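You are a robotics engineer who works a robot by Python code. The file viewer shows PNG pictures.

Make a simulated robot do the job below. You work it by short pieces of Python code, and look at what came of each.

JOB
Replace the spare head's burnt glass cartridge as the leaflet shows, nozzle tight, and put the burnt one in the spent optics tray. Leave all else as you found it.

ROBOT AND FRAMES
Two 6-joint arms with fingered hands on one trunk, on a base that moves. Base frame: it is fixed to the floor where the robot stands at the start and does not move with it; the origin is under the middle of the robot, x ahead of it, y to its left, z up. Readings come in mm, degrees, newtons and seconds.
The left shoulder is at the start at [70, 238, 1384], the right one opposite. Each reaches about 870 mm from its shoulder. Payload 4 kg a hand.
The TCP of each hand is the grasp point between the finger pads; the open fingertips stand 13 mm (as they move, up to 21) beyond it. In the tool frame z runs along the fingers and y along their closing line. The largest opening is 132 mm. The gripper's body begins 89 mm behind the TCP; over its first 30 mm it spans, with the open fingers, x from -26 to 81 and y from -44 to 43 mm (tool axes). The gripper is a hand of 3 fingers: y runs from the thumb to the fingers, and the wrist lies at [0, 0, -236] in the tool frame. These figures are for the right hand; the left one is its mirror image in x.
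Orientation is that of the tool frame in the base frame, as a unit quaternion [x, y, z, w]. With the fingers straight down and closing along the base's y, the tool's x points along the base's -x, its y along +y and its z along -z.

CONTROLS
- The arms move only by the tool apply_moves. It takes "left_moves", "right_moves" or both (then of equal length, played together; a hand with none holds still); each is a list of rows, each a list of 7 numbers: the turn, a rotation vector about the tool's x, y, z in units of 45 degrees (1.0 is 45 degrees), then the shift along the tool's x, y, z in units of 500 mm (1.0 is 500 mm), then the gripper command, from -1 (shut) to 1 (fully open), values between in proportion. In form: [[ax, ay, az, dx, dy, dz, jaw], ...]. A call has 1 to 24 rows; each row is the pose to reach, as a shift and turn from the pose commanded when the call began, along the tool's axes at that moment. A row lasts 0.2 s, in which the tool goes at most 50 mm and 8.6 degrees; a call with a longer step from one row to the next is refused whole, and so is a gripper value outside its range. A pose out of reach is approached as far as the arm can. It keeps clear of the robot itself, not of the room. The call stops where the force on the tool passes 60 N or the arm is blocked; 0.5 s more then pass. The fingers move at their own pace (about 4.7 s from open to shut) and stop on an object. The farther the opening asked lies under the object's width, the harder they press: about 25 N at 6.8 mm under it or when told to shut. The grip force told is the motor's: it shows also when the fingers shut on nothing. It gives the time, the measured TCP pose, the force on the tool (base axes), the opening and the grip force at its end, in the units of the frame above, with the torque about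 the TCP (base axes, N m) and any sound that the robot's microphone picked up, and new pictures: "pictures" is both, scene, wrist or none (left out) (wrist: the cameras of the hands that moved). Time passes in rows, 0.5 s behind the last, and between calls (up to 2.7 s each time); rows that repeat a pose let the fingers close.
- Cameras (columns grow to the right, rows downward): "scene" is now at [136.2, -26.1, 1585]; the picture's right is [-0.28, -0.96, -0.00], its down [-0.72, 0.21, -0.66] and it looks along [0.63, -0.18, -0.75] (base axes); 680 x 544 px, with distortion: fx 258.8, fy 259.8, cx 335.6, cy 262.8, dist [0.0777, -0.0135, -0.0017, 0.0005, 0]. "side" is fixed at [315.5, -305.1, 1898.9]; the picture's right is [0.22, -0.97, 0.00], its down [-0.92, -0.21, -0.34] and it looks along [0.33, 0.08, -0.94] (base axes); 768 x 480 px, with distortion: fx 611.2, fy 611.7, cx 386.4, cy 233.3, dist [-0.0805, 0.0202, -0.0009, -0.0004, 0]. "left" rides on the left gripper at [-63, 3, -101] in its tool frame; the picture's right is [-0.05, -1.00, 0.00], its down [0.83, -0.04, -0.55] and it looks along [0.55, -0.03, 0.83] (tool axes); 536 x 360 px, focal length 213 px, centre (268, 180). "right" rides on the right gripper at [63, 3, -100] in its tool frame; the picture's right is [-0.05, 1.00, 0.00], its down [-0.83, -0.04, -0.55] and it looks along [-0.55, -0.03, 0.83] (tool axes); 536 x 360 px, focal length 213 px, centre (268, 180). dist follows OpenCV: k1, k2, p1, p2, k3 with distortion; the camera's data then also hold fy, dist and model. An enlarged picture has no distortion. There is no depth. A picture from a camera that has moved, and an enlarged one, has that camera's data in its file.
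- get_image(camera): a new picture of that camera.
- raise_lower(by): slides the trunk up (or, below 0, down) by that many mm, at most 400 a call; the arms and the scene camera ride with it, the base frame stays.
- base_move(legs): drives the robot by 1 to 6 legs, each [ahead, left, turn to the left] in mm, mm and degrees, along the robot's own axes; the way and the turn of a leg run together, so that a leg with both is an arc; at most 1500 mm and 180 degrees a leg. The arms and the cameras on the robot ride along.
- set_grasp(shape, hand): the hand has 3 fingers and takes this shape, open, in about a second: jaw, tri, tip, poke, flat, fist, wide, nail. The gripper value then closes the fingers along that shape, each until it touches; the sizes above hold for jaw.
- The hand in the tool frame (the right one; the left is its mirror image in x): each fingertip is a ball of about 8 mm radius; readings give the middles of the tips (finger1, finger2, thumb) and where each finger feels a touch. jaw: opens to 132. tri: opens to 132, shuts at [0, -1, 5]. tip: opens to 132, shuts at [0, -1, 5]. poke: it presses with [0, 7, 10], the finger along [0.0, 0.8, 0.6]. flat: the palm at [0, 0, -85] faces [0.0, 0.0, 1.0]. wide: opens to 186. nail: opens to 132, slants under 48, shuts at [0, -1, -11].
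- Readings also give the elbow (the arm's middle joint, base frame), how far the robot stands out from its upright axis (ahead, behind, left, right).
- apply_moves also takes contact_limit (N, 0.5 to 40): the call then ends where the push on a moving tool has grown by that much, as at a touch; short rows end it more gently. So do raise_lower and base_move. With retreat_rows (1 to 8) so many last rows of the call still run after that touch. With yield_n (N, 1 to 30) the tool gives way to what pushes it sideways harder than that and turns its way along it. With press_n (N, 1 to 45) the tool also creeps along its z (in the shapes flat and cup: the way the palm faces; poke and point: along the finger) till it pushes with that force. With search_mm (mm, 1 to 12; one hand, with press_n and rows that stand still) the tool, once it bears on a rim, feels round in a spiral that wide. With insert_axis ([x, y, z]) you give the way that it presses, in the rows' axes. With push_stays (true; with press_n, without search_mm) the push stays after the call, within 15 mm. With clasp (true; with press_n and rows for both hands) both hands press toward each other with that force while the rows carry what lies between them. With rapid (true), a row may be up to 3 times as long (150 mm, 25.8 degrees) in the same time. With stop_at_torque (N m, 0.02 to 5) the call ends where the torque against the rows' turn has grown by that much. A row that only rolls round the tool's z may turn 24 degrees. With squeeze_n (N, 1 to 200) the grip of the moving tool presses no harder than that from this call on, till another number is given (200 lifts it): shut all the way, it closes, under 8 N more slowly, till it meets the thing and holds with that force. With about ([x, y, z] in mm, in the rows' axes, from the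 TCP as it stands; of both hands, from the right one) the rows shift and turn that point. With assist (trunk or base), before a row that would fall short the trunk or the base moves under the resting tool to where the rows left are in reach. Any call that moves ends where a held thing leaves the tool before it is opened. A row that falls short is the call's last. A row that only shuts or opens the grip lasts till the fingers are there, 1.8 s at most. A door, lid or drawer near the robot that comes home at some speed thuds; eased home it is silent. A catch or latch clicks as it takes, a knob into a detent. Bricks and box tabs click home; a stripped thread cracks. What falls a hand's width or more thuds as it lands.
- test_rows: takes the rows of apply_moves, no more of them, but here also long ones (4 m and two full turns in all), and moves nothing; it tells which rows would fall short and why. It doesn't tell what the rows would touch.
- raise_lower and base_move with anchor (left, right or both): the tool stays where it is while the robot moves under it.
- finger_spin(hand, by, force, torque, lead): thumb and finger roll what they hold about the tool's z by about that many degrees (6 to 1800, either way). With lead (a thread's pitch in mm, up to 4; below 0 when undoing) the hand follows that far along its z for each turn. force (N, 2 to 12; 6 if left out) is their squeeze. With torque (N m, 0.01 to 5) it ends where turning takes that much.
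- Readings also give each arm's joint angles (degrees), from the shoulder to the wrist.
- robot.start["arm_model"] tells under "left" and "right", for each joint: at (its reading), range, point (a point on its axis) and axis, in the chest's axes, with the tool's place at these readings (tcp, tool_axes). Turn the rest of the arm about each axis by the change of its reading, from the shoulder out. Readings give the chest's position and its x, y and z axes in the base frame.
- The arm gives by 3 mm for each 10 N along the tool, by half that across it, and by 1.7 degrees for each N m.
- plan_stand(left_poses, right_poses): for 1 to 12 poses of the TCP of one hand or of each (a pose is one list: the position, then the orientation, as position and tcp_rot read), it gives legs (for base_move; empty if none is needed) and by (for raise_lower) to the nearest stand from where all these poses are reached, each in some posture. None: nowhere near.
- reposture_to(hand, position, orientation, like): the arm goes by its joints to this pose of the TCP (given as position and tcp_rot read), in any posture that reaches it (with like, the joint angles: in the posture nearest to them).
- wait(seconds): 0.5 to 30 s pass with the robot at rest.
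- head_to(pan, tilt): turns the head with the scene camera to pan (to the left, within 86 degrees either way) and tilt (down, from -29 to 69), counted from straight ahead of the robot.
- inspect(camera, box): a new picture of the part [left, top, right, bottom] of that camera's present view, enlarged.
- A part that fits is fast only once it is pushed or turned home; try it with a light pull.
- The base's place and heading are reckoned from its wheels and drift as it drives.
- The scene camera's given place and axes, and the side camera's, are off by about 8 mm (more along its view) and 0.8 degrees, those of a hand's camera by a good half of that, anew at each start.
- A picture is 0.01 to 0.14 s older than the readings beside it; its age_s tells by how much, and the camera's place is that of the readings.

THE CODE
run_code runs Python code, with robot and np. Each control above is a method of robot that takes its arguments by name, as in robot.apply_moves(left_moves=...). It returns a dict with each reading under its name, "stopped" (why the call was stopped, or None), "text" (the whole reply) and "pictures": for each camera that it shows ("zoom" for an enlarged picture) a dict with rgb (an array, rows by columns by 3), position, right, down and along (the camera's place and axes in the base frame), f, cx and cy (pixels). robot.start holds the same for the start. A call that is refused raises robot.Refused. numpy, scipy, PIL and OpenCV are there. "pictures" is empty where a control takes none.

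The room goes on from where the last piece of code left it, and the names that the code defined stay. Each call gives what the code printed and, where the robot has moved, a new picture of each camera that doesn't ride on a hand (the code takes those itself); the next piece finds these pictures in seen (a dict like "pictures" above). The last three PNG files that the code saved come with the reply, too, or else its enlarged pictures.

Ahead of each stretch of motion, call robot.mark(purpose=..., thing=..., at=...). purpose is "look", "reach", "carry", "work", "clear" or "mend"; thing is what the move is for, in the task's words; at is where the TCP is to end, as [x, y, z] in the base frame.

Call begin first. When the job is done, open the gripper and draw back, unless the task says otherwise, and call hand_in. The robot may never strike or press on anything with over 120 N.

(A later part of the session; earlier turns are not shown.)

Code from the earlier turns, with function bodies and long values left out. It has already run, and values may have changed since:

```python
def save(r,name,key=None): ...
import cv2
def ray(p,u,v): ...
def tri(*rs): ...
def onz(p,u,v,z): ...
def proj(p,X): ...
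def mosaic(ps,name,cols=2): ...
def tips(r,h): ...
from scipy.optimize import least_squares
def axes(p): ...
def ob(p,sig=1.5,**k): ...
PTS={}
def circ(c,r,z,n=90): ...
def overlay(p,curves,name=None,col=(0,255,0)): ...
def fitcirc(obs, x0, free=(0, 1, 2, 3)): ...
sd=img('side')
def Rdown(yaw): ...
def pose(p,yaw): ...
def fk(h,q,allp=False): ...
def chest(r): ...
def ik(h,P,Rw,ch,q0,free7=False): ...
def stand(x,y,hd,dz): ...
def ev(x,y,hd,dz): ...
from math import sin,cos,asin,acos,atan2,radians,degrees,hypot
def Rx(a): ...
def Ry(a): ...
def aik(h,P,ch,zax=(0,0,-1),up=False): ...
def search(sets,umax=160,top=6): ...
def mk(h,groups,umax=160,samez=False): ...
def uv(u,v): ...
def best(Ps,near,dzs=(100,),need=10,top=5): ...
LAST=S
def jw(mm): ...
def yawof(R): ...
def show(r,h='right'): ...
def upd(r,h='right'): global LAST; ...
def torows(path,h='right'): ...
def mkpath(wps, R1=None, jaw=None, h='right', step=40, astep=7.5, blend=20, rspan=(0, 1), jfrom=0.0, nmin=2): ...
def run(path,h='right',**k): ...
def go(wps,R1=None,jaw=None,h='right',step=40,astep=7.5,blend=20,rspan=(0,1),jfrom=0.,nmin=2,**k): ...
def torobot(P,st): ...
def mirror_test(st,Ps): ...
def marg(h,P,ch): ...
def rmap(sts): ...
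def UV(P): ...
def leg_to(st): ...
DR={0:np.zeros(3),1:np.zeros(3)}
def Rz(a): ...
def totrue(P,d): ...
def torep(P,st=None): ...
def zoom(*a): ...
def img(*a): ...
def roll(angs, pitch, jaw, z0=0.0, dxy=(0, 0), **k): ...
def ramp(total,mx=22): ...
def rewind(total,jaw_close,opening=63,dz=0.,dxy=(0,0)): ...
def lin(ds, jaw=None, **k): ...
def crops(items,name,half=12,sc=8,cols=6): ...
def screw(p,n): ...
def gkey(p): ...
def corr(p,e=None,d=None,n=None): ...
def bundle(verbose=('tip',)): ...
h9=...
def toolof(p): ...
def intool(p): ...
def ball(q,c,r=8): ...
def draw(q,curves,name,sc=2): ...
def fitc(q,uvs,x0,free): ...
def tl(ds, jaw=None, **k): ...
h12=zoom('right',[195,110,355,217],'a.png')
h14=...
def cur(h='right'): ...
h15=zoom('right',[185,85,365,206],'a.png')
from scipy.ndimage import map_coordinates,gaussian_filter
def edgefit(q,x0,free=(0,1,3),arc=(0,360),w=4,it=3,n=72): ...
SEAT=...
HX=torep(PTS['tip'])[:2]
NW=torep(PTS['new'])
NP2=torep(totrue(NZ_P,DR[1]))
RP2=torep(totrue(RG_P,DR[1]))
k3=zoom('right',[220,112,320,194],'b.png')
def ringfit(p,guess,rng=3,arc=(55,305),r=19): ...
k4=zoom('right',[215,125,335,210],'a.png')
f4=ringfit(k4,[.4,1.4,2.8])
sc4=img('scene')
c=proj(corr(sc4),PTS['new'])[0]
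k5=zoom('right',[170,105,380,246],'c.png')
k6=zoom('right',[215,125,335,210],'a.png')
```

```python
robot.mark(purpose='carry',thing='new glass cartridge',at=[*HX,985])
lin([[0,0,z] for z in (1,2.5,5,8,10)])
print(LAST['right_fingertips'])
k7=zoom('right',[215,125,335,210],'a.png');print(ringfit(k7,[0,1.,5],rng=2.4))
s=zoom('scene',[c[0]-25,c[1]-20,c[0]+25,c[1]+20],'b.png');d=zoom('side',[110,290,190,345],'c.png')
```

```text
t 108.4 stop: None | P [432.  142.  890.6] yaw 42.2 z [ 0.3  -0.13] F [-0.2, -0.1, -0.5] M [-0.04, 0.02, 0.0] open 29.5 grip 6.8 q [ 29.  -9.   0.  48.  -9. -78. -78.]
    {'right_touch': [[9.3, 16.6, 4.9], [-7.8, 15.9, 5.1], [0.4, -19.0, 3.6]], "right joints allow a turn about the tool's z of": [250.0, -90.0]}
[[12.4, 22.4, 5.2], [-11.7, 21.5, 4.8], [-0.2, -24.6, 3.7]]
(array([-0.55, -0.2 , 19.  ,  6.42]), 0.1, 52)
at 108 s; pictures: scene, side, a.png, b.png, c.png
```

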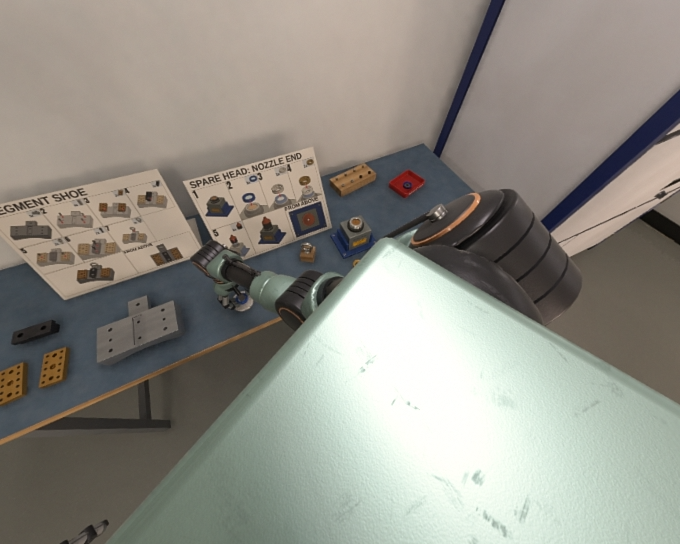

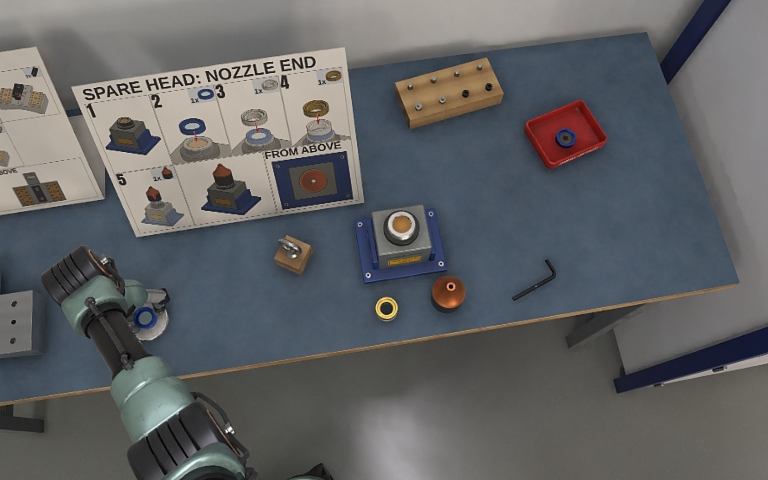

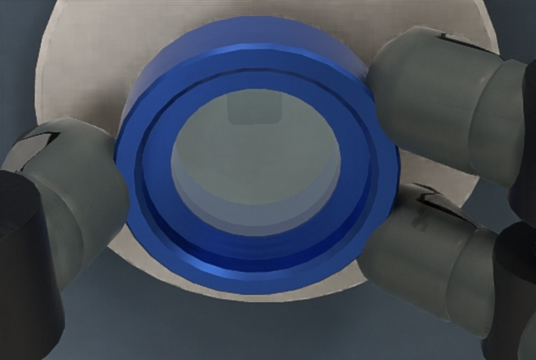

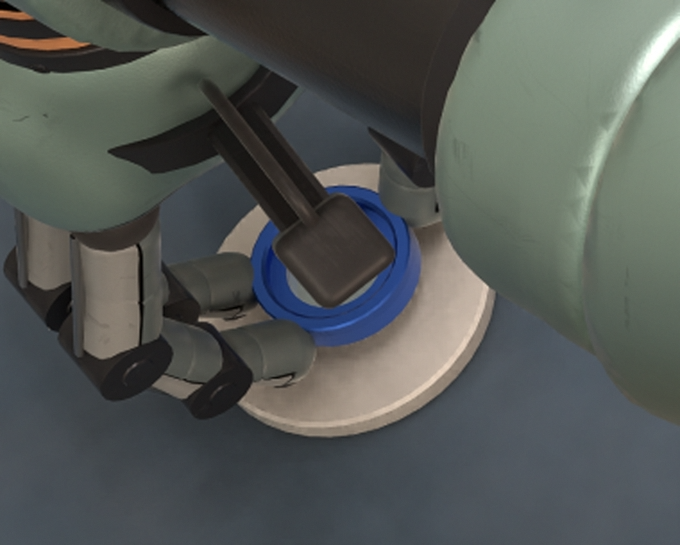

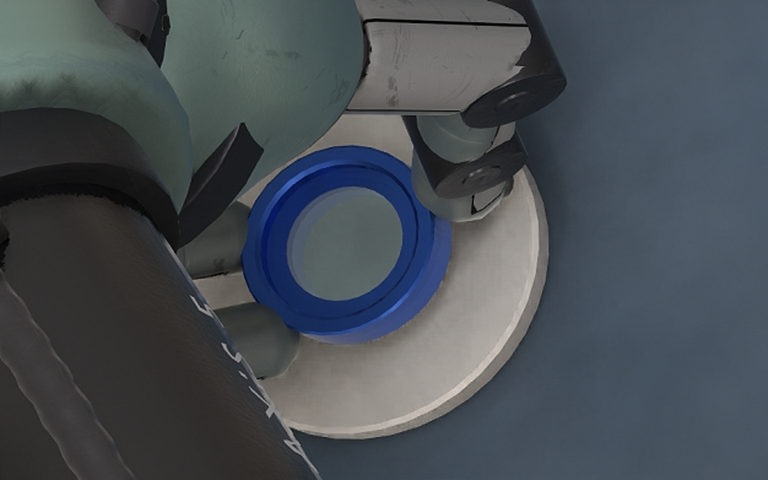

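```python
upd(robot.wait(seconds=1.5))
k8=zoom('right',[215,125,335,210],'a.png');print(ringfit(k8,[-.5,0,6],rng=1.6))
def shift(a,b,box):
    A_=cv2.cvtColor(a['rgb'],cv2.COLOR_RGB2GRAY).astype(np.float32)[box[1]:box[3],box[0]:box[2]];B_=cv2.cvtColor(b['rgb'],cv2.COLOR_RGB2GRAY).astype(np.float32)[box[1]:box[3],box[0]:box[2]]
    return cv2.findTransformECC(A_,B_,np.eye(2,3,dtype=np.float32),cv2.MOTION_TRANSLATION)[1][:,2]
print(shift(k7,k8,[140,60,370,280]),shift(k6,k7,[140,60,370,280]))
for p in (k3,k4,k6,k7,k8):
    g_={id(k3):[-.2,-1.2,25.5],id(k4):[-.4,2.2,4.7],id(k6):[0,.25,5.1]}.get(id(p),[-.5,-.2,6.4])
    print(edgefit(intool(p),[g_[0],g_[1],11.5,g_[2]+2.5],w=4))
```

```text
t 109.9 stop: None | P [432.  141.7 890.2] yaw 41.9 z [ 0.19 -0.17] F [-0.5, 0.2, -0.1] M [-0.02, 0.0, 0.02] open 29.5 grip 7.1 q [ 29.  -9.   0.  48.  -9. -78. -78.]
    {'left_mean force': [0.17, 0.08, -0.03], 'right_mean force': [-0.02, -0.12, -0.3], 'right_touch': [[9.2, 17.3, 5.0], [-8.1, 16.9, 5.2], [-0.6, -19.5, 4.1]]}
(array([-0.35, -0.19, 19.  ,  6.17]), 0.13, 54)
[ 0.13 -0.24] [-4.11 -2.94]
(array([-0.58, -1.19, 11.5 , 30.02]), 0.06, 72)
(array([-0.75,  2.23, 11.5 ,  9.08]), 0.07, 72)
(array([ 0.41,  0.41, 11.5 ,  8.57]), 0.08, 72)
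(array([ 0.62, -0.13, 11.5 ,  8.9 ]), 0.04, 72)
(array([ 0.63, -0.14, 11.5 ,  8.88]), 0.04, 72)
at 110 s; pictures: scene, side, a.png
```

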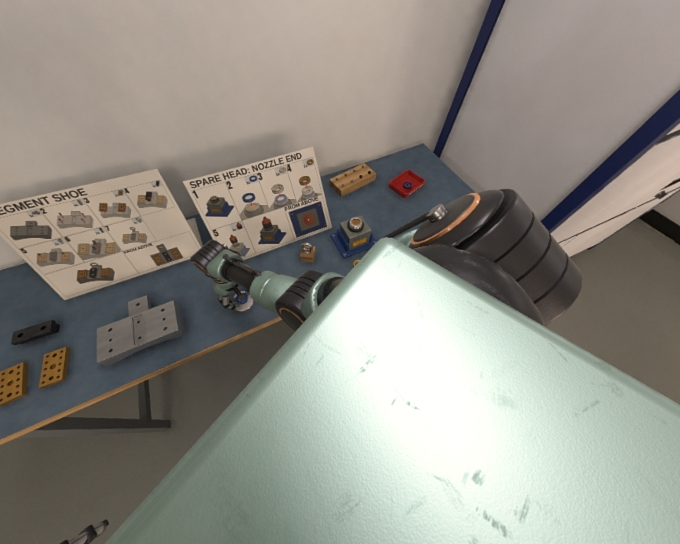

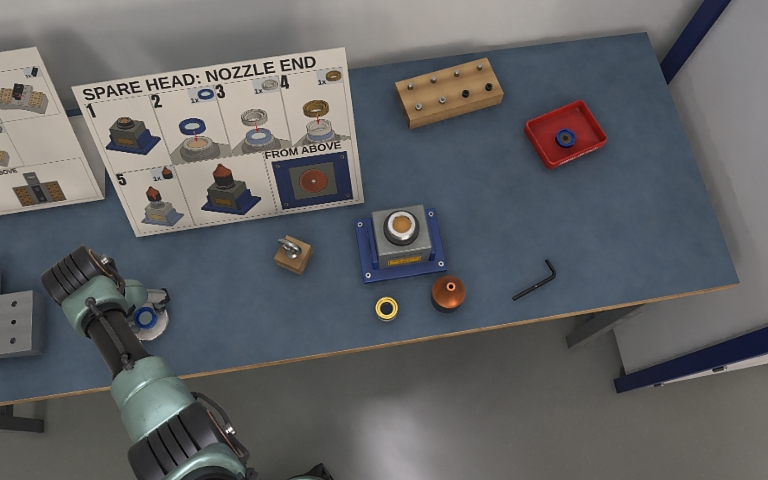

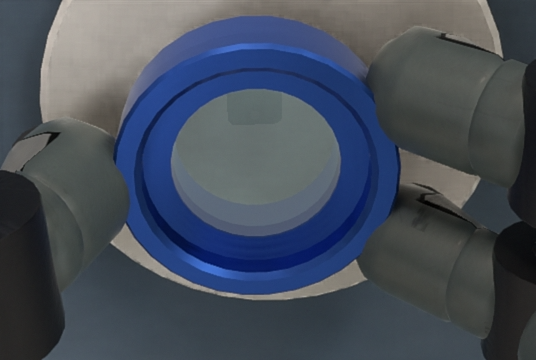

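```python
Rq=Rdown(42);tg=HX-Rq.apply([1,-.14,0])[:2]
pth=mkpath([[440,120,945],[540,-80,1008],[*tg,1008],[*tg,998]],Rq,step=34,blend=50)
t=robot.test_rows(right_moves=torows(pth));print(len(pth),t['text'])
if 'fall short' not in t['text']:
    robot.mark(purpose='carry',thing='new glass cartridge',at=[*tg,984])
    run(pth)
```

```text
17 every row is in reach
right fingertips at the last pose, as now bent (base frame): [[642.0, -245.0, 992.0], [660.0, -229.0, 992.0], [682.0, -272.0, 993.0]]
t 113.8 stop: None | P [ 666.  -254.2  997.3] yaw 41.9 z [-0.3   0.13] F [0.4, 0.6, 0.2] M [-0.04, -0.01, 0.01] open 29.5 grip 7.2 q [  6.  51.   0.  71.  51. -84. -99.]
    {'right_touch': [[8.8, 16.4, 5.7], [-7.4, 16.2, 5.6], [0.2, -19.3, 4.3]], "right joints allow a turn about the tool's z of": [270.0, -70.0]}
at 114 s; pictures: scene, side
```

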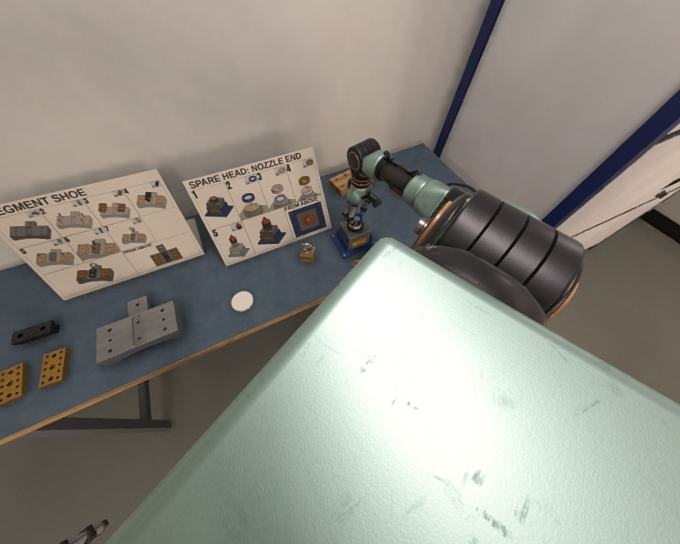

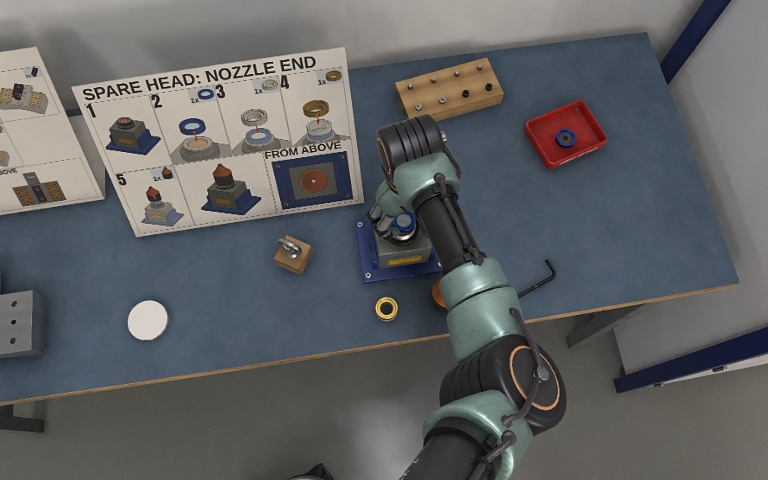

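```python
k9=zoom('right',[200,100,345,205],'a.png');sc4=img('scene');cH=proj(corr(sc4),[*PTS['tip'][:2],985])[0]
def views():
    return zoom('scene',[cH[0]-21,cH[1]-17,cH[0]+21,cH[1]+17],'b.png'),zoom('side',[365,200,435,244],'c.png')
s13,d13=views();print(cur()[0],cur()[1].apply([0,0,1])*57.3)
```

```text
[ 665.41 -252.82  998.16] [ -0.26   0.11 -57.3 ]
at 114 s; pictures: a.png, b.png, c.png
```

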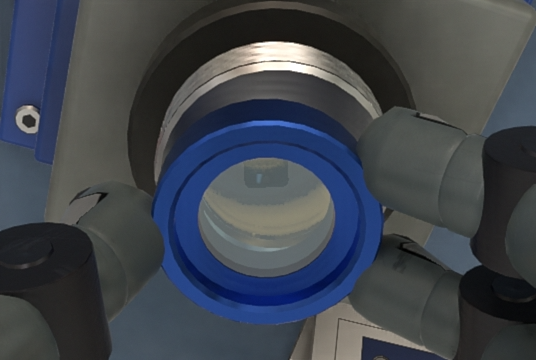

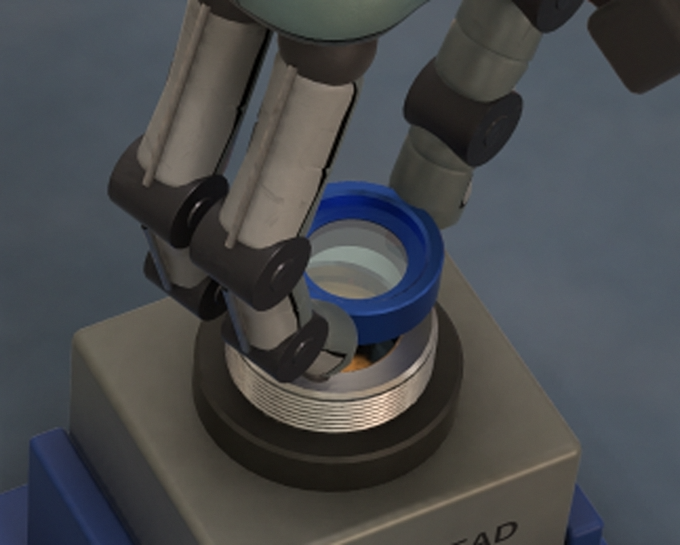

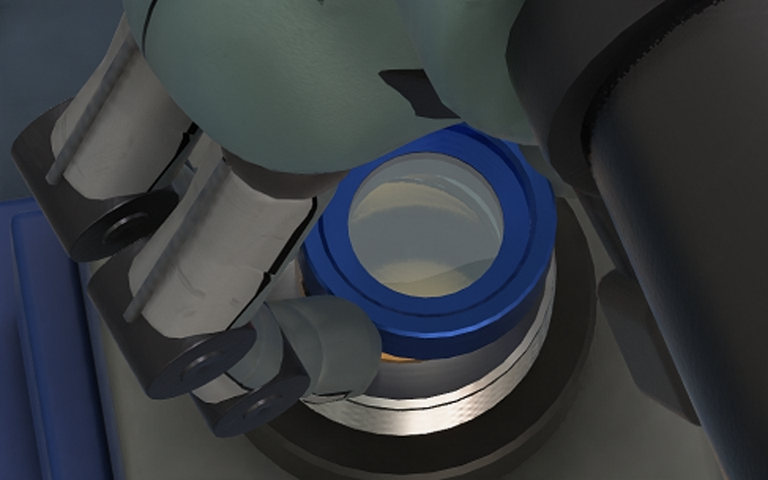

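```python
q=intool(k9)
held=edgefit(q,[.6,-.14,11.5,8.9],w=4);print('held inner',held,ringfit(k9,[.8,0,4.6],rng=1.2))
def headfit(p,g,z):
    q=intool(p)
    a=edgefit(q,[g[0],g[1],21.8,z],(0,1),arc=(-45,45),w=5)
    b=edgefit(q,[*a[0][:2],29.7,z+13.7],(0,1,3),arc=(-100,60),w=4)
    return a,b
print('ref',headfit(h15,[.2,.7],32.5))
x0,e=fitc(q,[(270,71),(200,99),(340,100)],[0,0,21.8,27],(0,1));print(x0)
print('now',headfit(k9,x0,27))
# screws in the hand camera
def headpose(p,names):
    q=intool(p);P,R=p['tool'];uvs=[screw(p,n) for n in names];rel=np.array([torep(PTS[n])-torep([*PTS['tip'][:2],970.3]) for n in names])
    def f(x): return (proj(q,x[:3]+R.inv().apply(rel@Rz(radians(x[3])).T))-uvs).ravel()
    s=least_squares(f,[0,0,25,0]);return s.x,s.fun
kf=img('right','a.png');print(headpose(kf,('br','fr','fl')))
print('ref',headpose(h9,('br','fr','fl')),'brass there (-0.06,-0.32,21.75)')
# fixed cameras
qs=corr(SEAT);seat=edgefit(qs,fitc(qs,[(256,263),(548,263),(402,126),(402,399)],[*PTS['tip'][:2],21.8,970.3],(0,1,2))[0],(0,1,2));print('seat side',seat)
for z in (987,989,991):
    qd=corr(d13);a=edgefit(qd,fitc(qd,[(348,226),(503,224),(426,153),(426,297)],[*PTS['tip'][:2],11.5,z],(0,1,2))[0],(0,1,2))[0]
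    qq=corr(s13);b=fitc(qq,[(407,258),(355,220),(355,299),(320,230),(390,287)],[*PTS['tip'][:2],11.4,z],(0,1))[0]
    cc=fitc(qq,[(193,365),(463,365),(330,462),(230,436),(430,428)],[*PTS['tip'][:2],29.7,956.2],(0,1))[0]
    print(z,'side',a[:2]-seat[0][:2],a[2],'scene',b[:2]-cc[:2])
```

```text
held inner (array([ 0.64, -0.18, 11.5 ,  8.96]), 0.05, 72) (array([-0.58, -0.15, 19.  ,  6.53]), 0.12, 53)
ref ((array([ 0.15,  0.29, 21.8 , 32.5 ]), 0.06, 72), (array([ 0.2 ,  0.68, 29.7 , 42.34]), 0.22, 59))
[-2.83  0.37 21.8  27.  ]
now ((array([-1.95,  1.07, 21.8 , 27.  ]), 0.18, 33), (array([-2.49,  1.48, 29.7 , 40.99]), 0.18, 67))
(array([-1.04,  1.44, 27.67, -0.55]), array([ 0.04,  0.1 ,  0.03, -0.09, -0.07,  0.01]))
ref (array([ 0.43, -0.85, 50.91, -0.56]), array([ 0.07,  0.04, -0.03, -0.07, -0.04,  0.04])) brass there (-0.06,-0.32,21.75)
seat side (array([ 666.84, -250.22,   21.7 ,  970.3 ]), 0.04, 72)
987 side [ 0.31 -3.08] 11.388738975448272 scene [ 1.39 -4.07]
989 side [-0.46 -3.18] 11.363758370519179 scene [-0.36 -3.7 ]
991 side [-1.24 -3.29] 11.33877777732424 scene [-2.11 -3.33]
at 114 s; pictures: a.png
```

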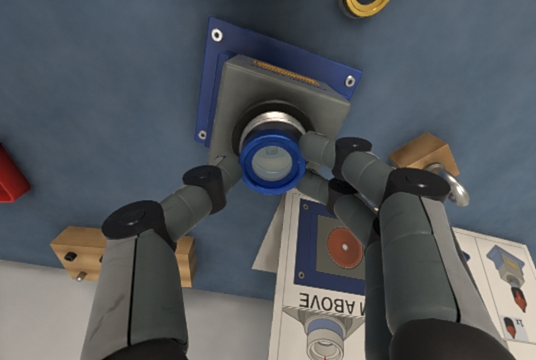

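```python
lin([[.25,1.6,-2],[.5,3.0,-5],[.5,3.3,-7]])
def measure_blue(zs):
    kf=img('right');k=zoom('right',[200,100,345,205],'a.png');s,d=views()
    hp=headpose(kf,('br','fr','fl'))[0];hl=edgefit(intool(k),[.6,-.14,11.5,8.9],w=4)[0]
    dl=hp[:2]+[-.49,.53]-(hl[:2]+[.38,0]);print('hand cam: seat',hp,'held',hl,'move (world)',cur()[1].apply([*dl,0])[:2])
    for z in zs:
        a=edgefit(corr(d),[*seat[0][:2],11.37,z],(0,1),w=10);print(z,'side: move',seat[0][:2]-a[0][:2],a[1:])
    return k,s,d
m=measure_blue([981,982,983])
```

```text
t 115.6 stop: None | P [ 666.4 -251.4  991.7] yaw 41.9 z [-0.25  0.02] F [0.5, -0.3, -0.4] M [0.0, 0.0, -0.01] open 31.2 grip 7.4 q [  7.  50.   0.  70.  50. -84. -99.]
    {'right_touch': [[9.3, 17.4, 5.3], [-7.6, 16.6, 5.0], [-0.1, -18.9, 3.6]], "right joints allow a turn about the tool's z of": [270.0, -70.0]}
hand cam: seat [ 0.38 -0.57 21.79 -0.22] held [ 0.45 -0.15 11.5   9.09] move (world) [0.62 0.71]
981 side: move [ 0.63 -0.23] (0.03, 72)
982 side: move [ 1.01 -0.17] (0.03, 72)
983 side: move [ 1.39 -0.11] (0.03, 72)
at 116 s; pictures: scene, side, a.png, b.png, c.png
```

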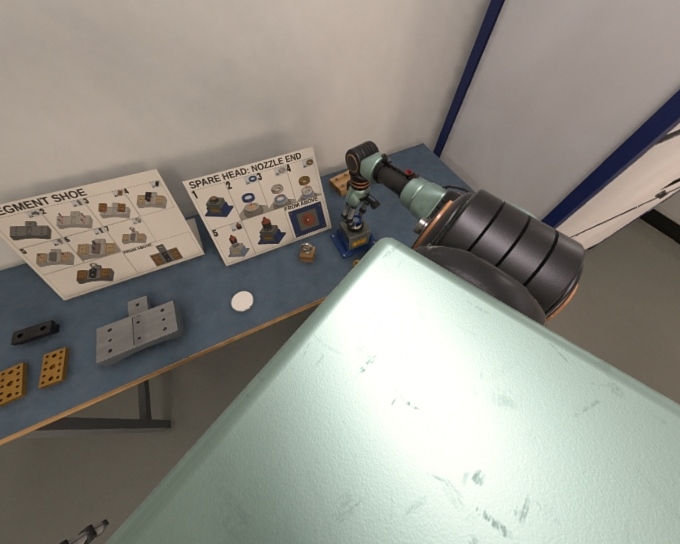

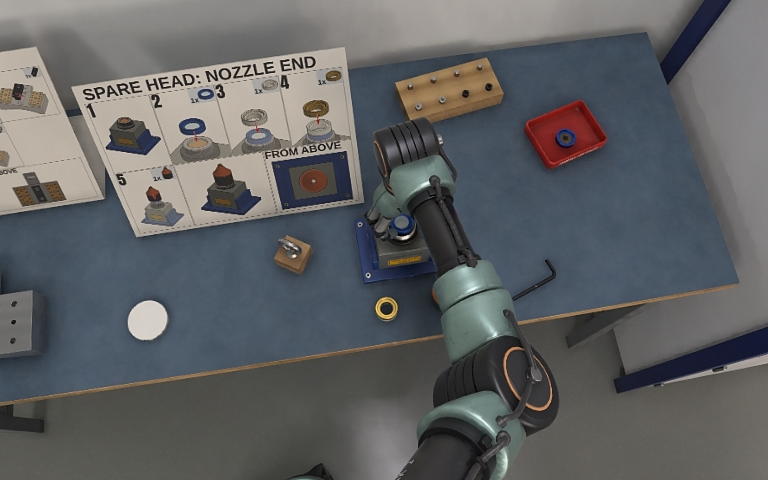

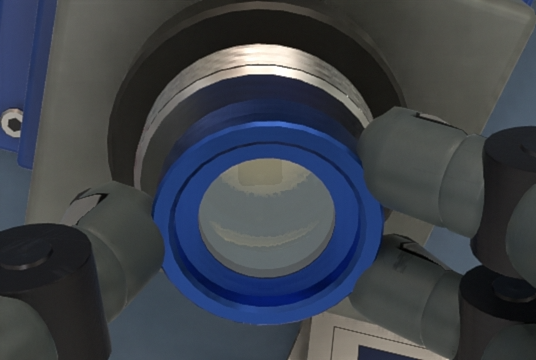

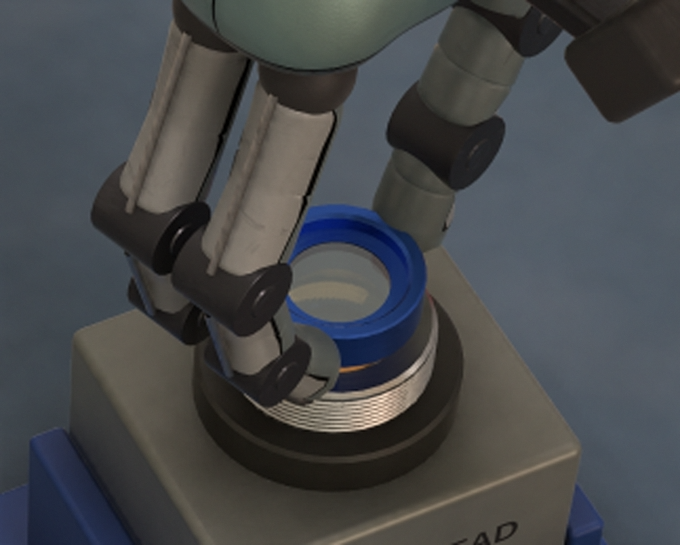

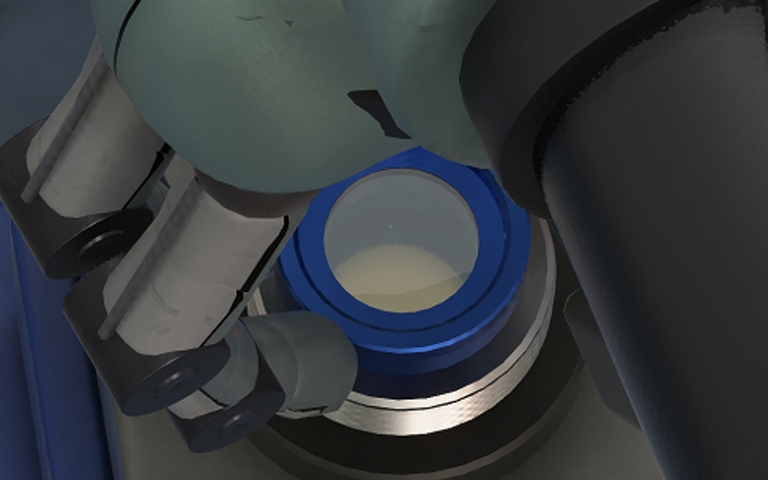

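```python
lin([[.7,.1,-.6],[1.1,.1,-1.4]]+[[1.1,.1,-z] for z in np.arange(2.2,10.3,.8)],contact_limit=3)
m=measure_blue([976,977,978,980])
```

```text
t 118.8 stop: stopped in row 13 (right hand): the force on the tool changed by as much as was asked; the commanded pose now lies on the row's line, as far along as the tool got | P [ 666.7 -249.5  983.4] yaw 41.9 z [-0.25  0.02] F [0.0, 0.2, 1.4] M [-0.02, 0.01, -0.04] open 32.2 grip 6.9 q [   7.   48.    0.   69.   49.  -83. -100.]
    {'right_touch': [[8.9, 17.1, 5.6], [-7.9, 17.6, 8.5], [-0.5, -19.4, 3.4]], "right joints allow a turn about the tool's z of": [270.0, -70.0], 'stopped in row 13 (right hand)': "the force on the tool changed by as much as was asked; the commanded pose now lies on the row's line, as far along as the tool got"}
hand cam: seat [ 1.53 -0.61 14.12 -0.27] held [ 0.47 -0.09 11.5   8.27] move (world) [-0.15 -0.12]
976 side: move [ 0.31 -0.81] (0.03, 72)
977 side: move [ 0.69 -0.75] (0.03, 72)
978 side: move [ 1.08 -0.7 ] (0.03, 72)
980 side: move [ 1.84 -0.58] (0.04, 72)
at 119 s; pictures: scene, side, a.png, b.png, c.png
```

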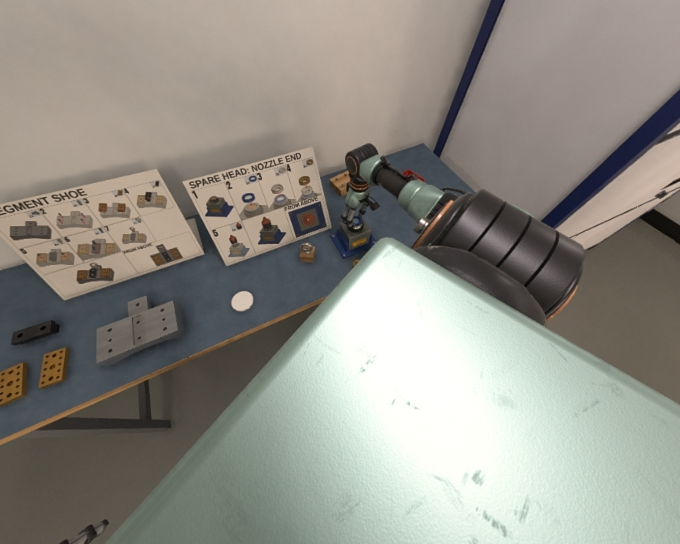

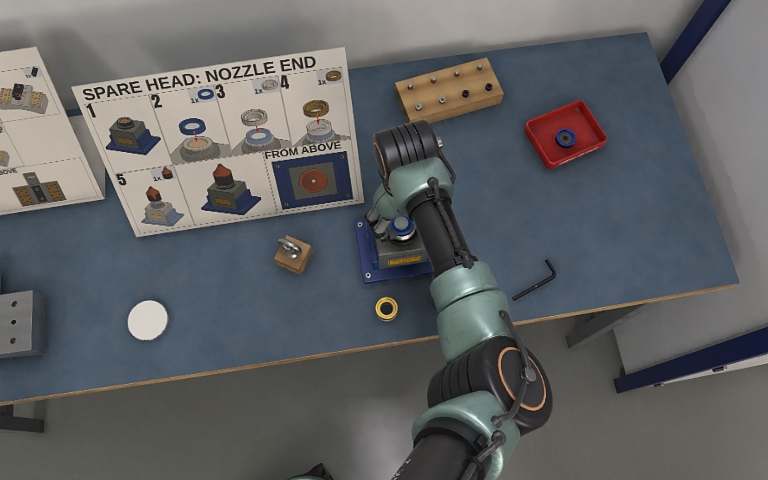

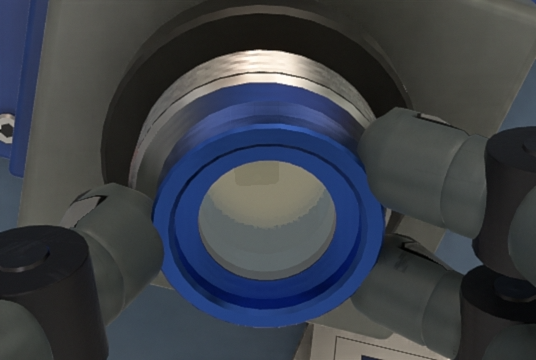

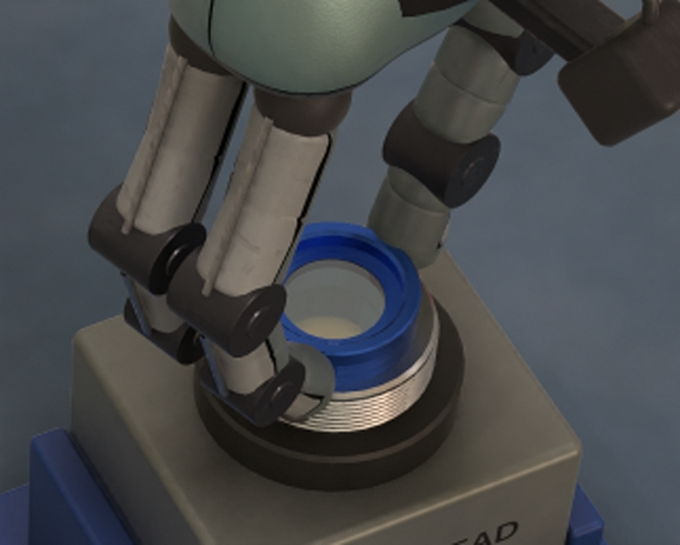

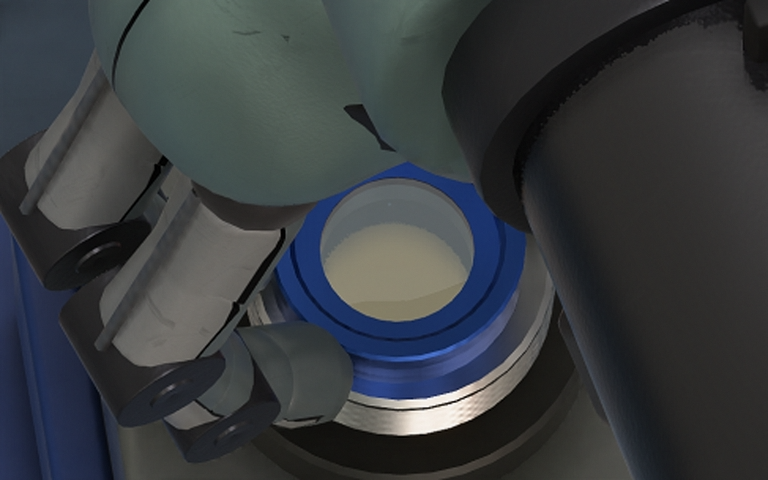

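```python
SEATED_P=cur()[0].copy()
robot.mark(purpose='clear',thing='new glass cartridge',at=[*HX,1005])
lin([[0,0,0]],jaw=jw(49))
pth=mkpath([[*SEATED_P[:2],1012],[*(RP2+[25,3]),1002],[*RP2,950],[*RP2,903]],Rdown(42),step=26,blend=14)
for P,R,j in pth: print(P.round())
t=robot.test_rows(right_moves=torows(pth));print(len(pth),t['text'])
if 'fall short' not in t['text']:
    robot.mark(purpose='reach',thing='white ring with the brass ring on it',at=[*RP2,875])
    run(pth)
```

```text
t 120.1 stop: None | P [ 666.7 -249.9  982.9] yaw 41.9 z [-0.25  0.02] F [0.8, -0.6, 0.8] M [-0.01, 0.01, 0.0] open 49.1 grip 0.0 q [   7.   48.    0.   69.   48.  -83. -100.]
    {'left_mean force': [-0.21, -0.12, -0.18], 'right_mean force': [0.17, 0.38, 0.06], "right joints allow a turn about the tool's z of": [270.0, -70.0]}
Traceback (most recent call last):
  File "code73", line 5, in <module>
    pth=mkpath([[*SEATED_P[:2],1012],[*(RP2+[25,3]),1002],[*RP2,950],[*RP2,903]],Rdown(42),step=26,blend=14)
                                        ~~~^~~~~~~
ValueError: operands could not be broadcast together with shapes (3,) (2,)
at 120 s; pictures: scene, side
```

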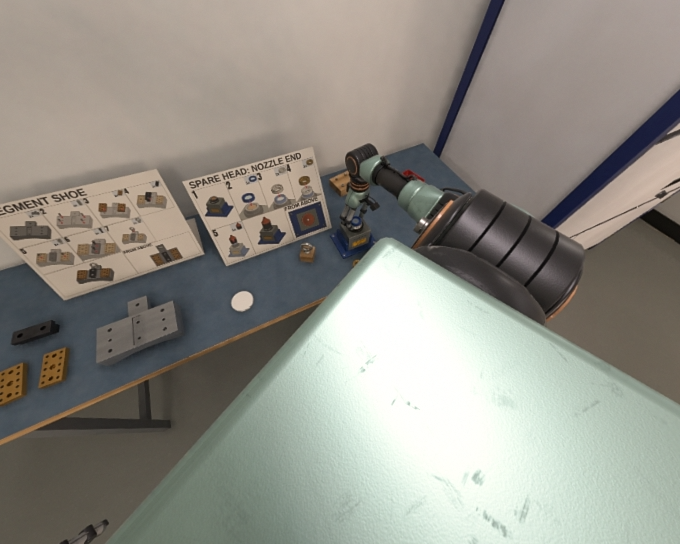

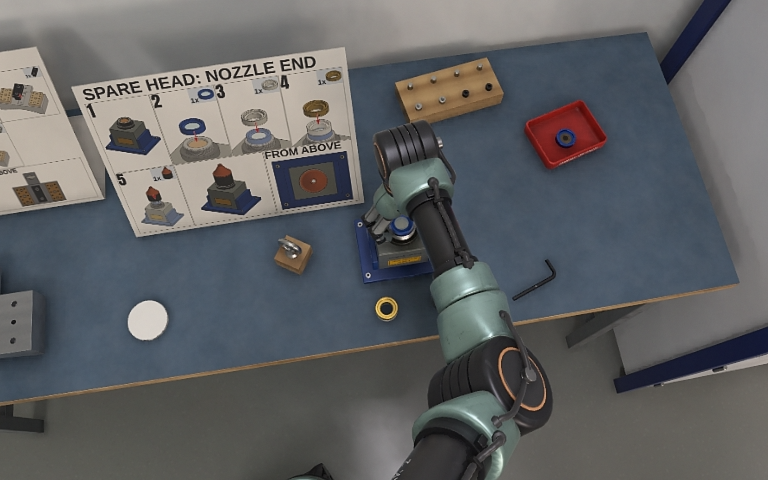

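```python
RP2=RP2[:2];NP2=NP2[:2]
k=zoom('right',[200,100,345,205],'a.png');kf=img('right')
print('ring',ringfit(k,[1,0,4.6],rng=1.6),'seat',headpose(kf,('br','fr','fl'))[0])
pth=mkpath([[*SEATED_P[:2],1012],[*(RP2+[25,3]),1002],[*RP2,950],[*RP2,905]],Rdown(42),step=24,blend=14)
print([P.round().tolist() for P,R,j in pth])
t=robot.test_rows(right_moves=torows(pth));print(len(pth),t['text'])
if 'fall short' not in t['text']:
    robot.mark(purpose='reach',thing='white ring with the brass ring on it',at=[*RP2,875])
    run(pth)
    s14,d14=views()
```

```text
ring (array([ 0.91, -0.05, 19.  ,  3.52]), 0.11, 68) seat [ 1.22 -0.27 13.77 -0.3 ]
[[666.0, -250.0, 992.0], [661.0, -250.0, 1009.0], [638.0, -250.0, 1009.0], [615.0, -251.0, 1007.0], [592.0, -251.0, 1004.0], [571.0, -252.0, 997.0], [560.0, -253.0, 977.0], [550.0, -254.0, 956.0], [547.0, -255.0, 933.0], [547.0, -255.0, 914.0], [547.0, -255.0, 905.0]]
11 every row is in reach
right fingertips at the last pose, as now bent (base frame): [[517.0, -238.0, 899.0], [535.0, -222.0, 899.0], [569.0, -278.0, 900.0]]
t 122.7 stop: None | P [ 546.2 -253.3  903.6] yaw 42.1 z [-0.11 -0.04] F [-0.2, 0.0, -0.3] M [0.01, -0.03, -0.01] open 49.4 grip 0.1 q [-14.  44.   0.  86.  45. -73. -88.]
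    {"right joints allow a turn about the tool's z of": [260.0, -80.0]}
at 123 s; pictures: scene, side, a.png, b.png, c.png
```

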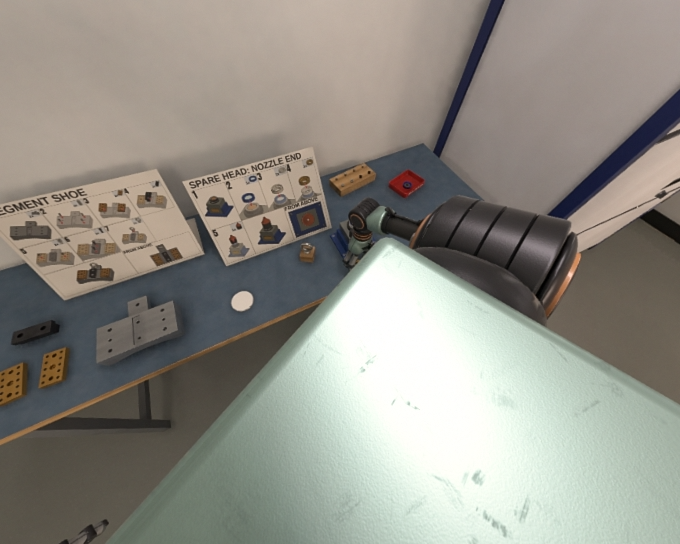

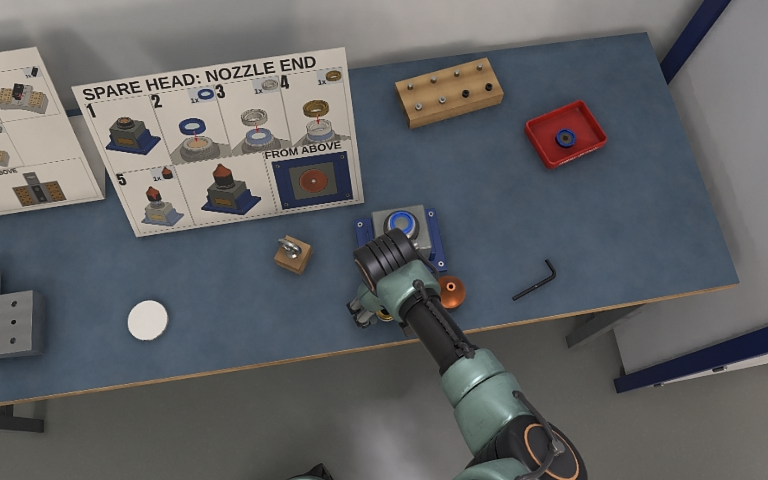

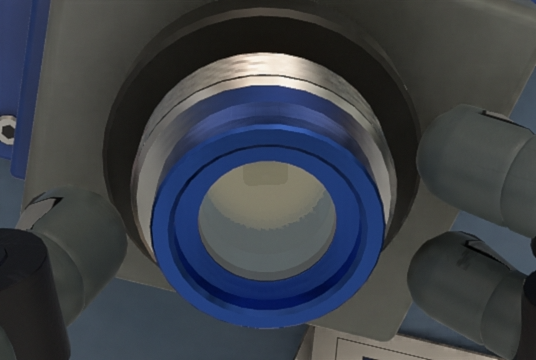

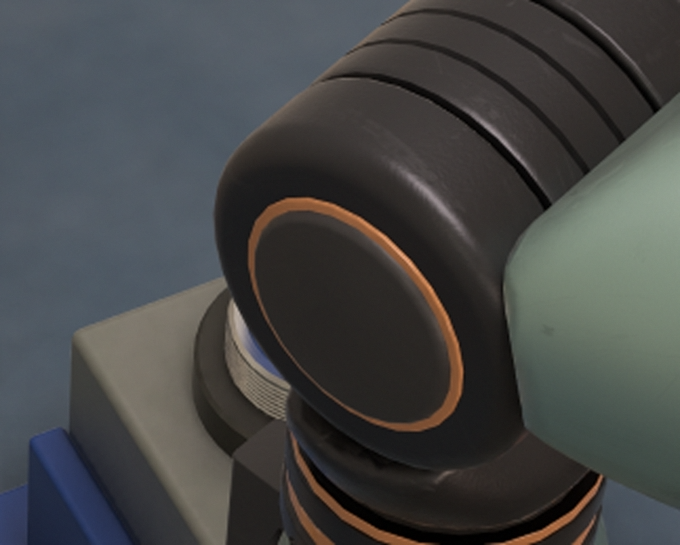

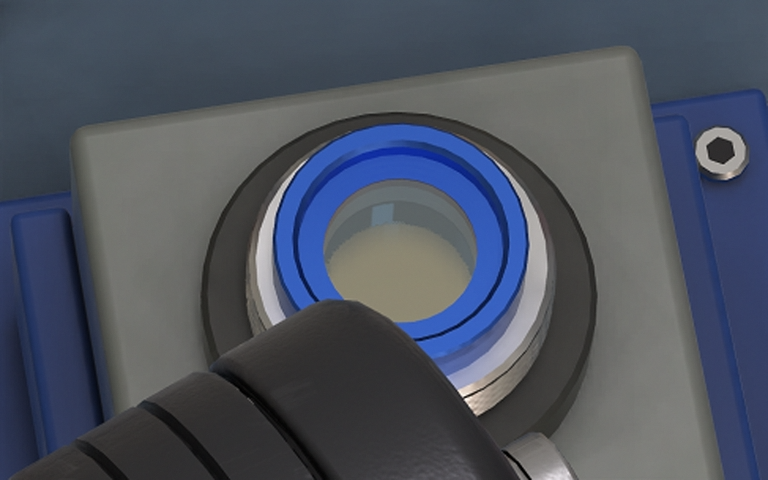

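```python
for nm,p,g in [('burnt',h15,[.13,.72,23.5]),('new',k,[.9,0,3.5])]:
    x=ringfit(p,g,rng=.8)[0];b=edgefit(intool(p),[x[0],x[1],21.8,x[3]+9.2],(3,),arc=(-40,40),w=4);print(nm,x,b[0][3]-x[3],b[1:])
BLUE=edgefit(corr(d14),[*seat[0][:2],18.9,979.3],(0,1,2),arc=(-120,100),w=6);print(BLUE,seat)
k10=zoom('right',[210,105,330,195],'a.png');P,R=cur();f=ringfit(k10,[1,0,P[2]-882.5],rng=3.6);print(P,f)
draw(intool(k10),[circ(f[0],19,f[0][3]+dz) for dz in (0,9.3,19)],'b.png')
```

```text
burnt [ 0.27  0.73 19.   23.37] 8.777004146395338 (0.2, 72)
new [ 0.92 -0.05 19.    3.51] 9.120314548790843 (0.21, 70)
(array([ 666.38, -249.91,   18.92,  979.3 ]), 0.1, 72) (array([ 666.84, -250.22,   21.7 ,  970.3 ]), 0.04, 72)
[ 545.11 -253.8   904.13] (array([-0.55, -0.7 , 19.  , 26.28]), 0.04, 67)
at 123 s; pictures: a.png, b.png
```

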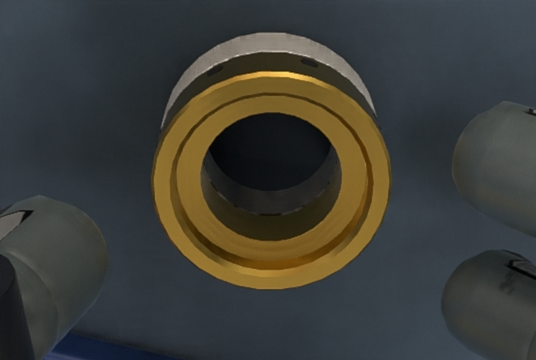

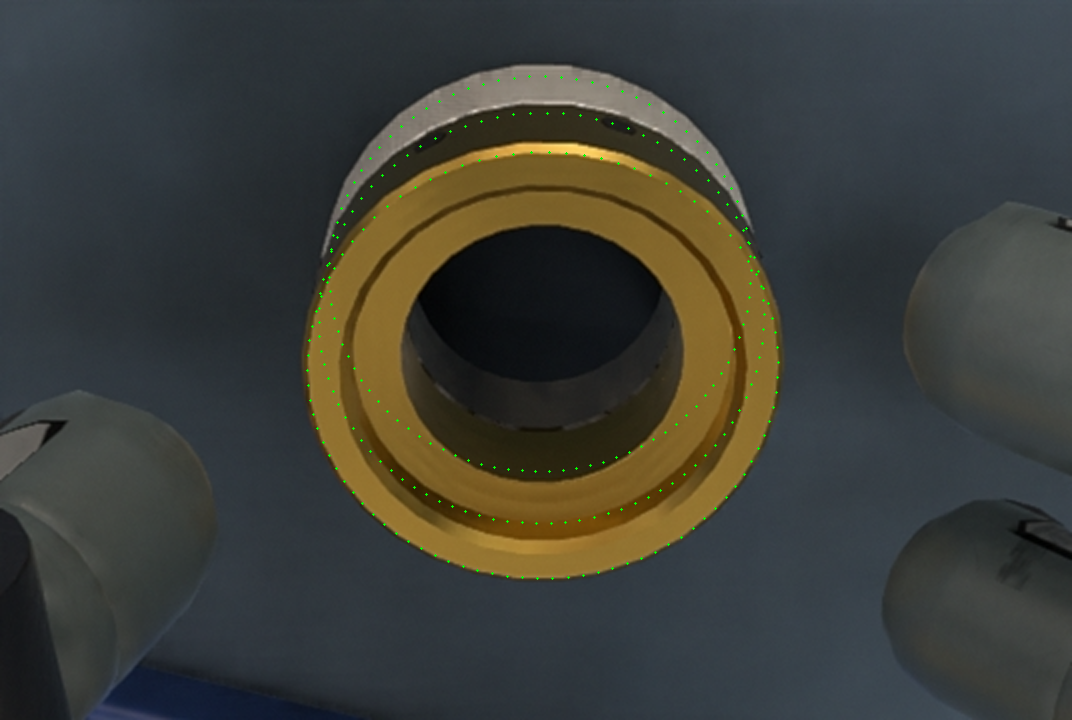

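```python
def bore(p,pts):
    q=intool(p);return edgefit(q,fitc(q,pts,[0,0,11.5,10],(0,1,3))[0],w=3)
b_now=bore(k10,[(201,175),(341,175),(271,112),(271,240)]);b_old=bore(h14,[(194,215),(343,215),(268,152),(268,279)]);b_12=bore(h12,[(197,215),(345,215),(271,153),(271,279)])
print(b_now,b_old,b_12)
mv=(b_now[0]-b_old[0])[[0,1,3]];print(mv)
if abs(mv[2]-29.5)<2.5:
    mv[2]-=.5
    robot.mark(purpose='reach',thing='white ring with the brass ring on it',at=[*RP2,875])
    tl([[mv[0]*f,mv[1]*f,mv[2]*g] for f,g in [(.4,.12),(.8,.38),(1,.66),(1,.86),(1,.96),(1,1)]],jaw=jw(44))
    k11=zoom('right',[195,110,355,217],'a.png');print(edgefit(intool(k11),b_old[0],w=9),cur()[0])
```

```text
(array([ 0.48, -0.67, 11.5 , 28.23]), 0.04, 72) (array([ 2.1 ,  1.26, 11.5 , -5.19]), 0.04, 72) (array([ 1.77,  1.66, 11.5 , -5.28]), 0.03, 72)
[-1.62 -1.93 33.42]
at 123 s; pictures: none, as the robot has not moved
```

```python
mv=np.array([-.6,-1.6,28.9])
robot.mark(purpose='reach',thing='white ring with the brass ring on it',at=[*RP2,875])
tl([[mv[0]*f,mv[1]*f,mv[2]*g] for f,g in [(.4,.12),(.8,.38),(1,.66),(1,.86),(1,.96),(1,1.02)]],jaw=jw(43))
k11=zoom('right',[195,110,355,217],'a.png');print(edgefit(intool(k11),[1.1,1,11.5,-1],w=9),cur()[0])
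```

```text
t 124.2 stop: None | P [ 549.4 -255.6  875.7] yaw 41.9 z [-0.11 -0.04] F [0.1, 0.1, 0.3] M [0.03, 0.0, -0.01] open 43.5 grip 0.1 q [-11.  40.   0.  79.  42. -71. -92.]
    {"right joints allow a turn about the tool's z of": [260.0, -80.0]}
(array([ 1.43,  2.94, 11.5 , -0.03]), 0.04, 72) [ 547.79 -255.52  876.29]
at 124 s; pictures: scene, side, a.png
```

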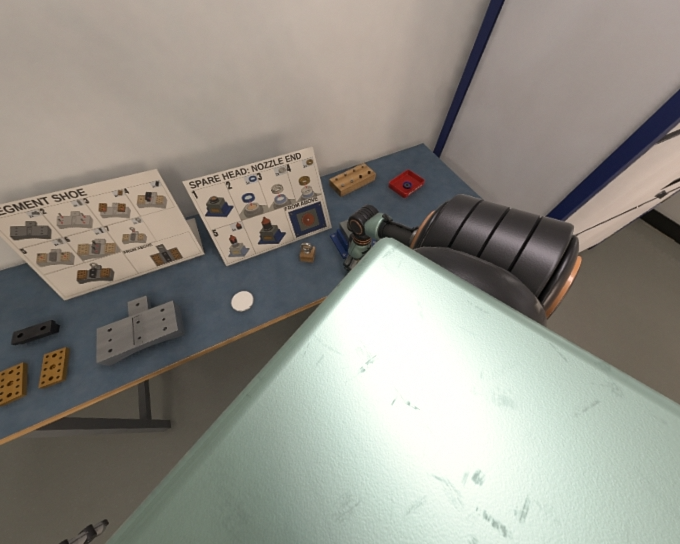

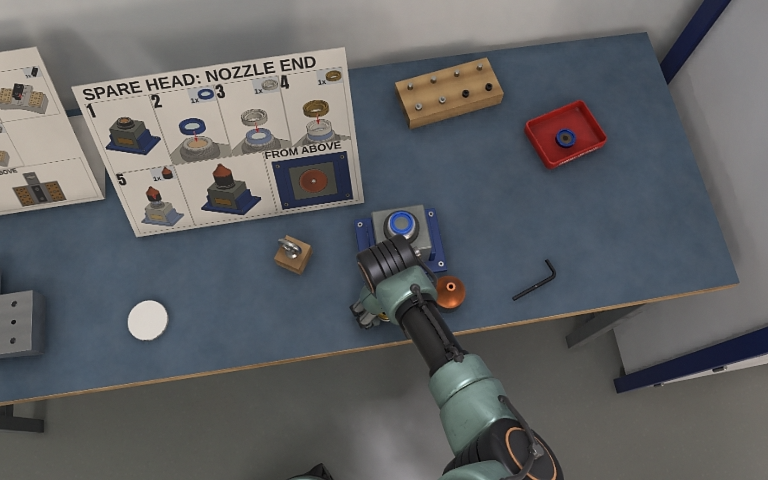

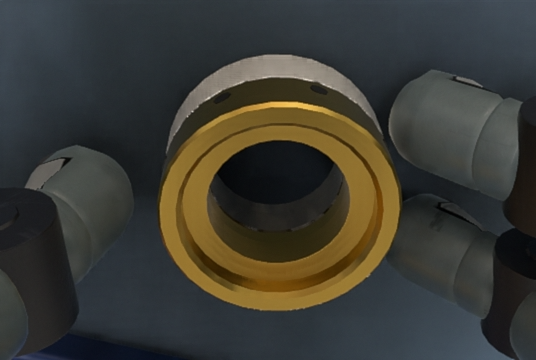

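```python
tl([[0,.8,1.3],[0,1.2,2.6],[0,1.2,2.6]],jaw=[jw(43),jw(43),jw(24)],squeeze_n=7)
print(LAST['right_fingertips'])
k12=zoom('right',[195,110,355,217],'a.png');print(edgefit(intool(k12),[1.1,1,11.5,-1.5],w=9),cur()[0])
cR=proj(corr(sd),totrue([*RP2,880],DR[2]))[0];d=zoom('side',[cR[0]-40,cR[1]-28,cR[0]+40,cR[1]+22],'c.png')
```

```text
t 125.9 stop: None | P [ 548.4 -254.2  872.4] yaw 42.1 z [-0.04  0.11] F [0.1, 0.2, 3.6] M [-0.01, 0.03, 0.0] open 32.1 grip 6.6 q [-11.  40.   0.  79.  42. -71. -92.]
    {'right_touch': [[10.1, 20.0, 8.4], [-8.0, 16.2, 3.5], [-1.0, -19.3, 5.1]], "right joints allow a turn about the tool's z of": [260.0, -80.0]}
[[11.7, 23.3, 5.7], [-12.0, 22.1, 4.1], [0.2, -24.4, 3.4]]
(array([ 1.9 ,  1.35, 11.5 , -2.08]), 0.05, 72) [ 547.65 -253.27  874.09]
at 126 s; pictures: scene, side, a.png, c.png
```

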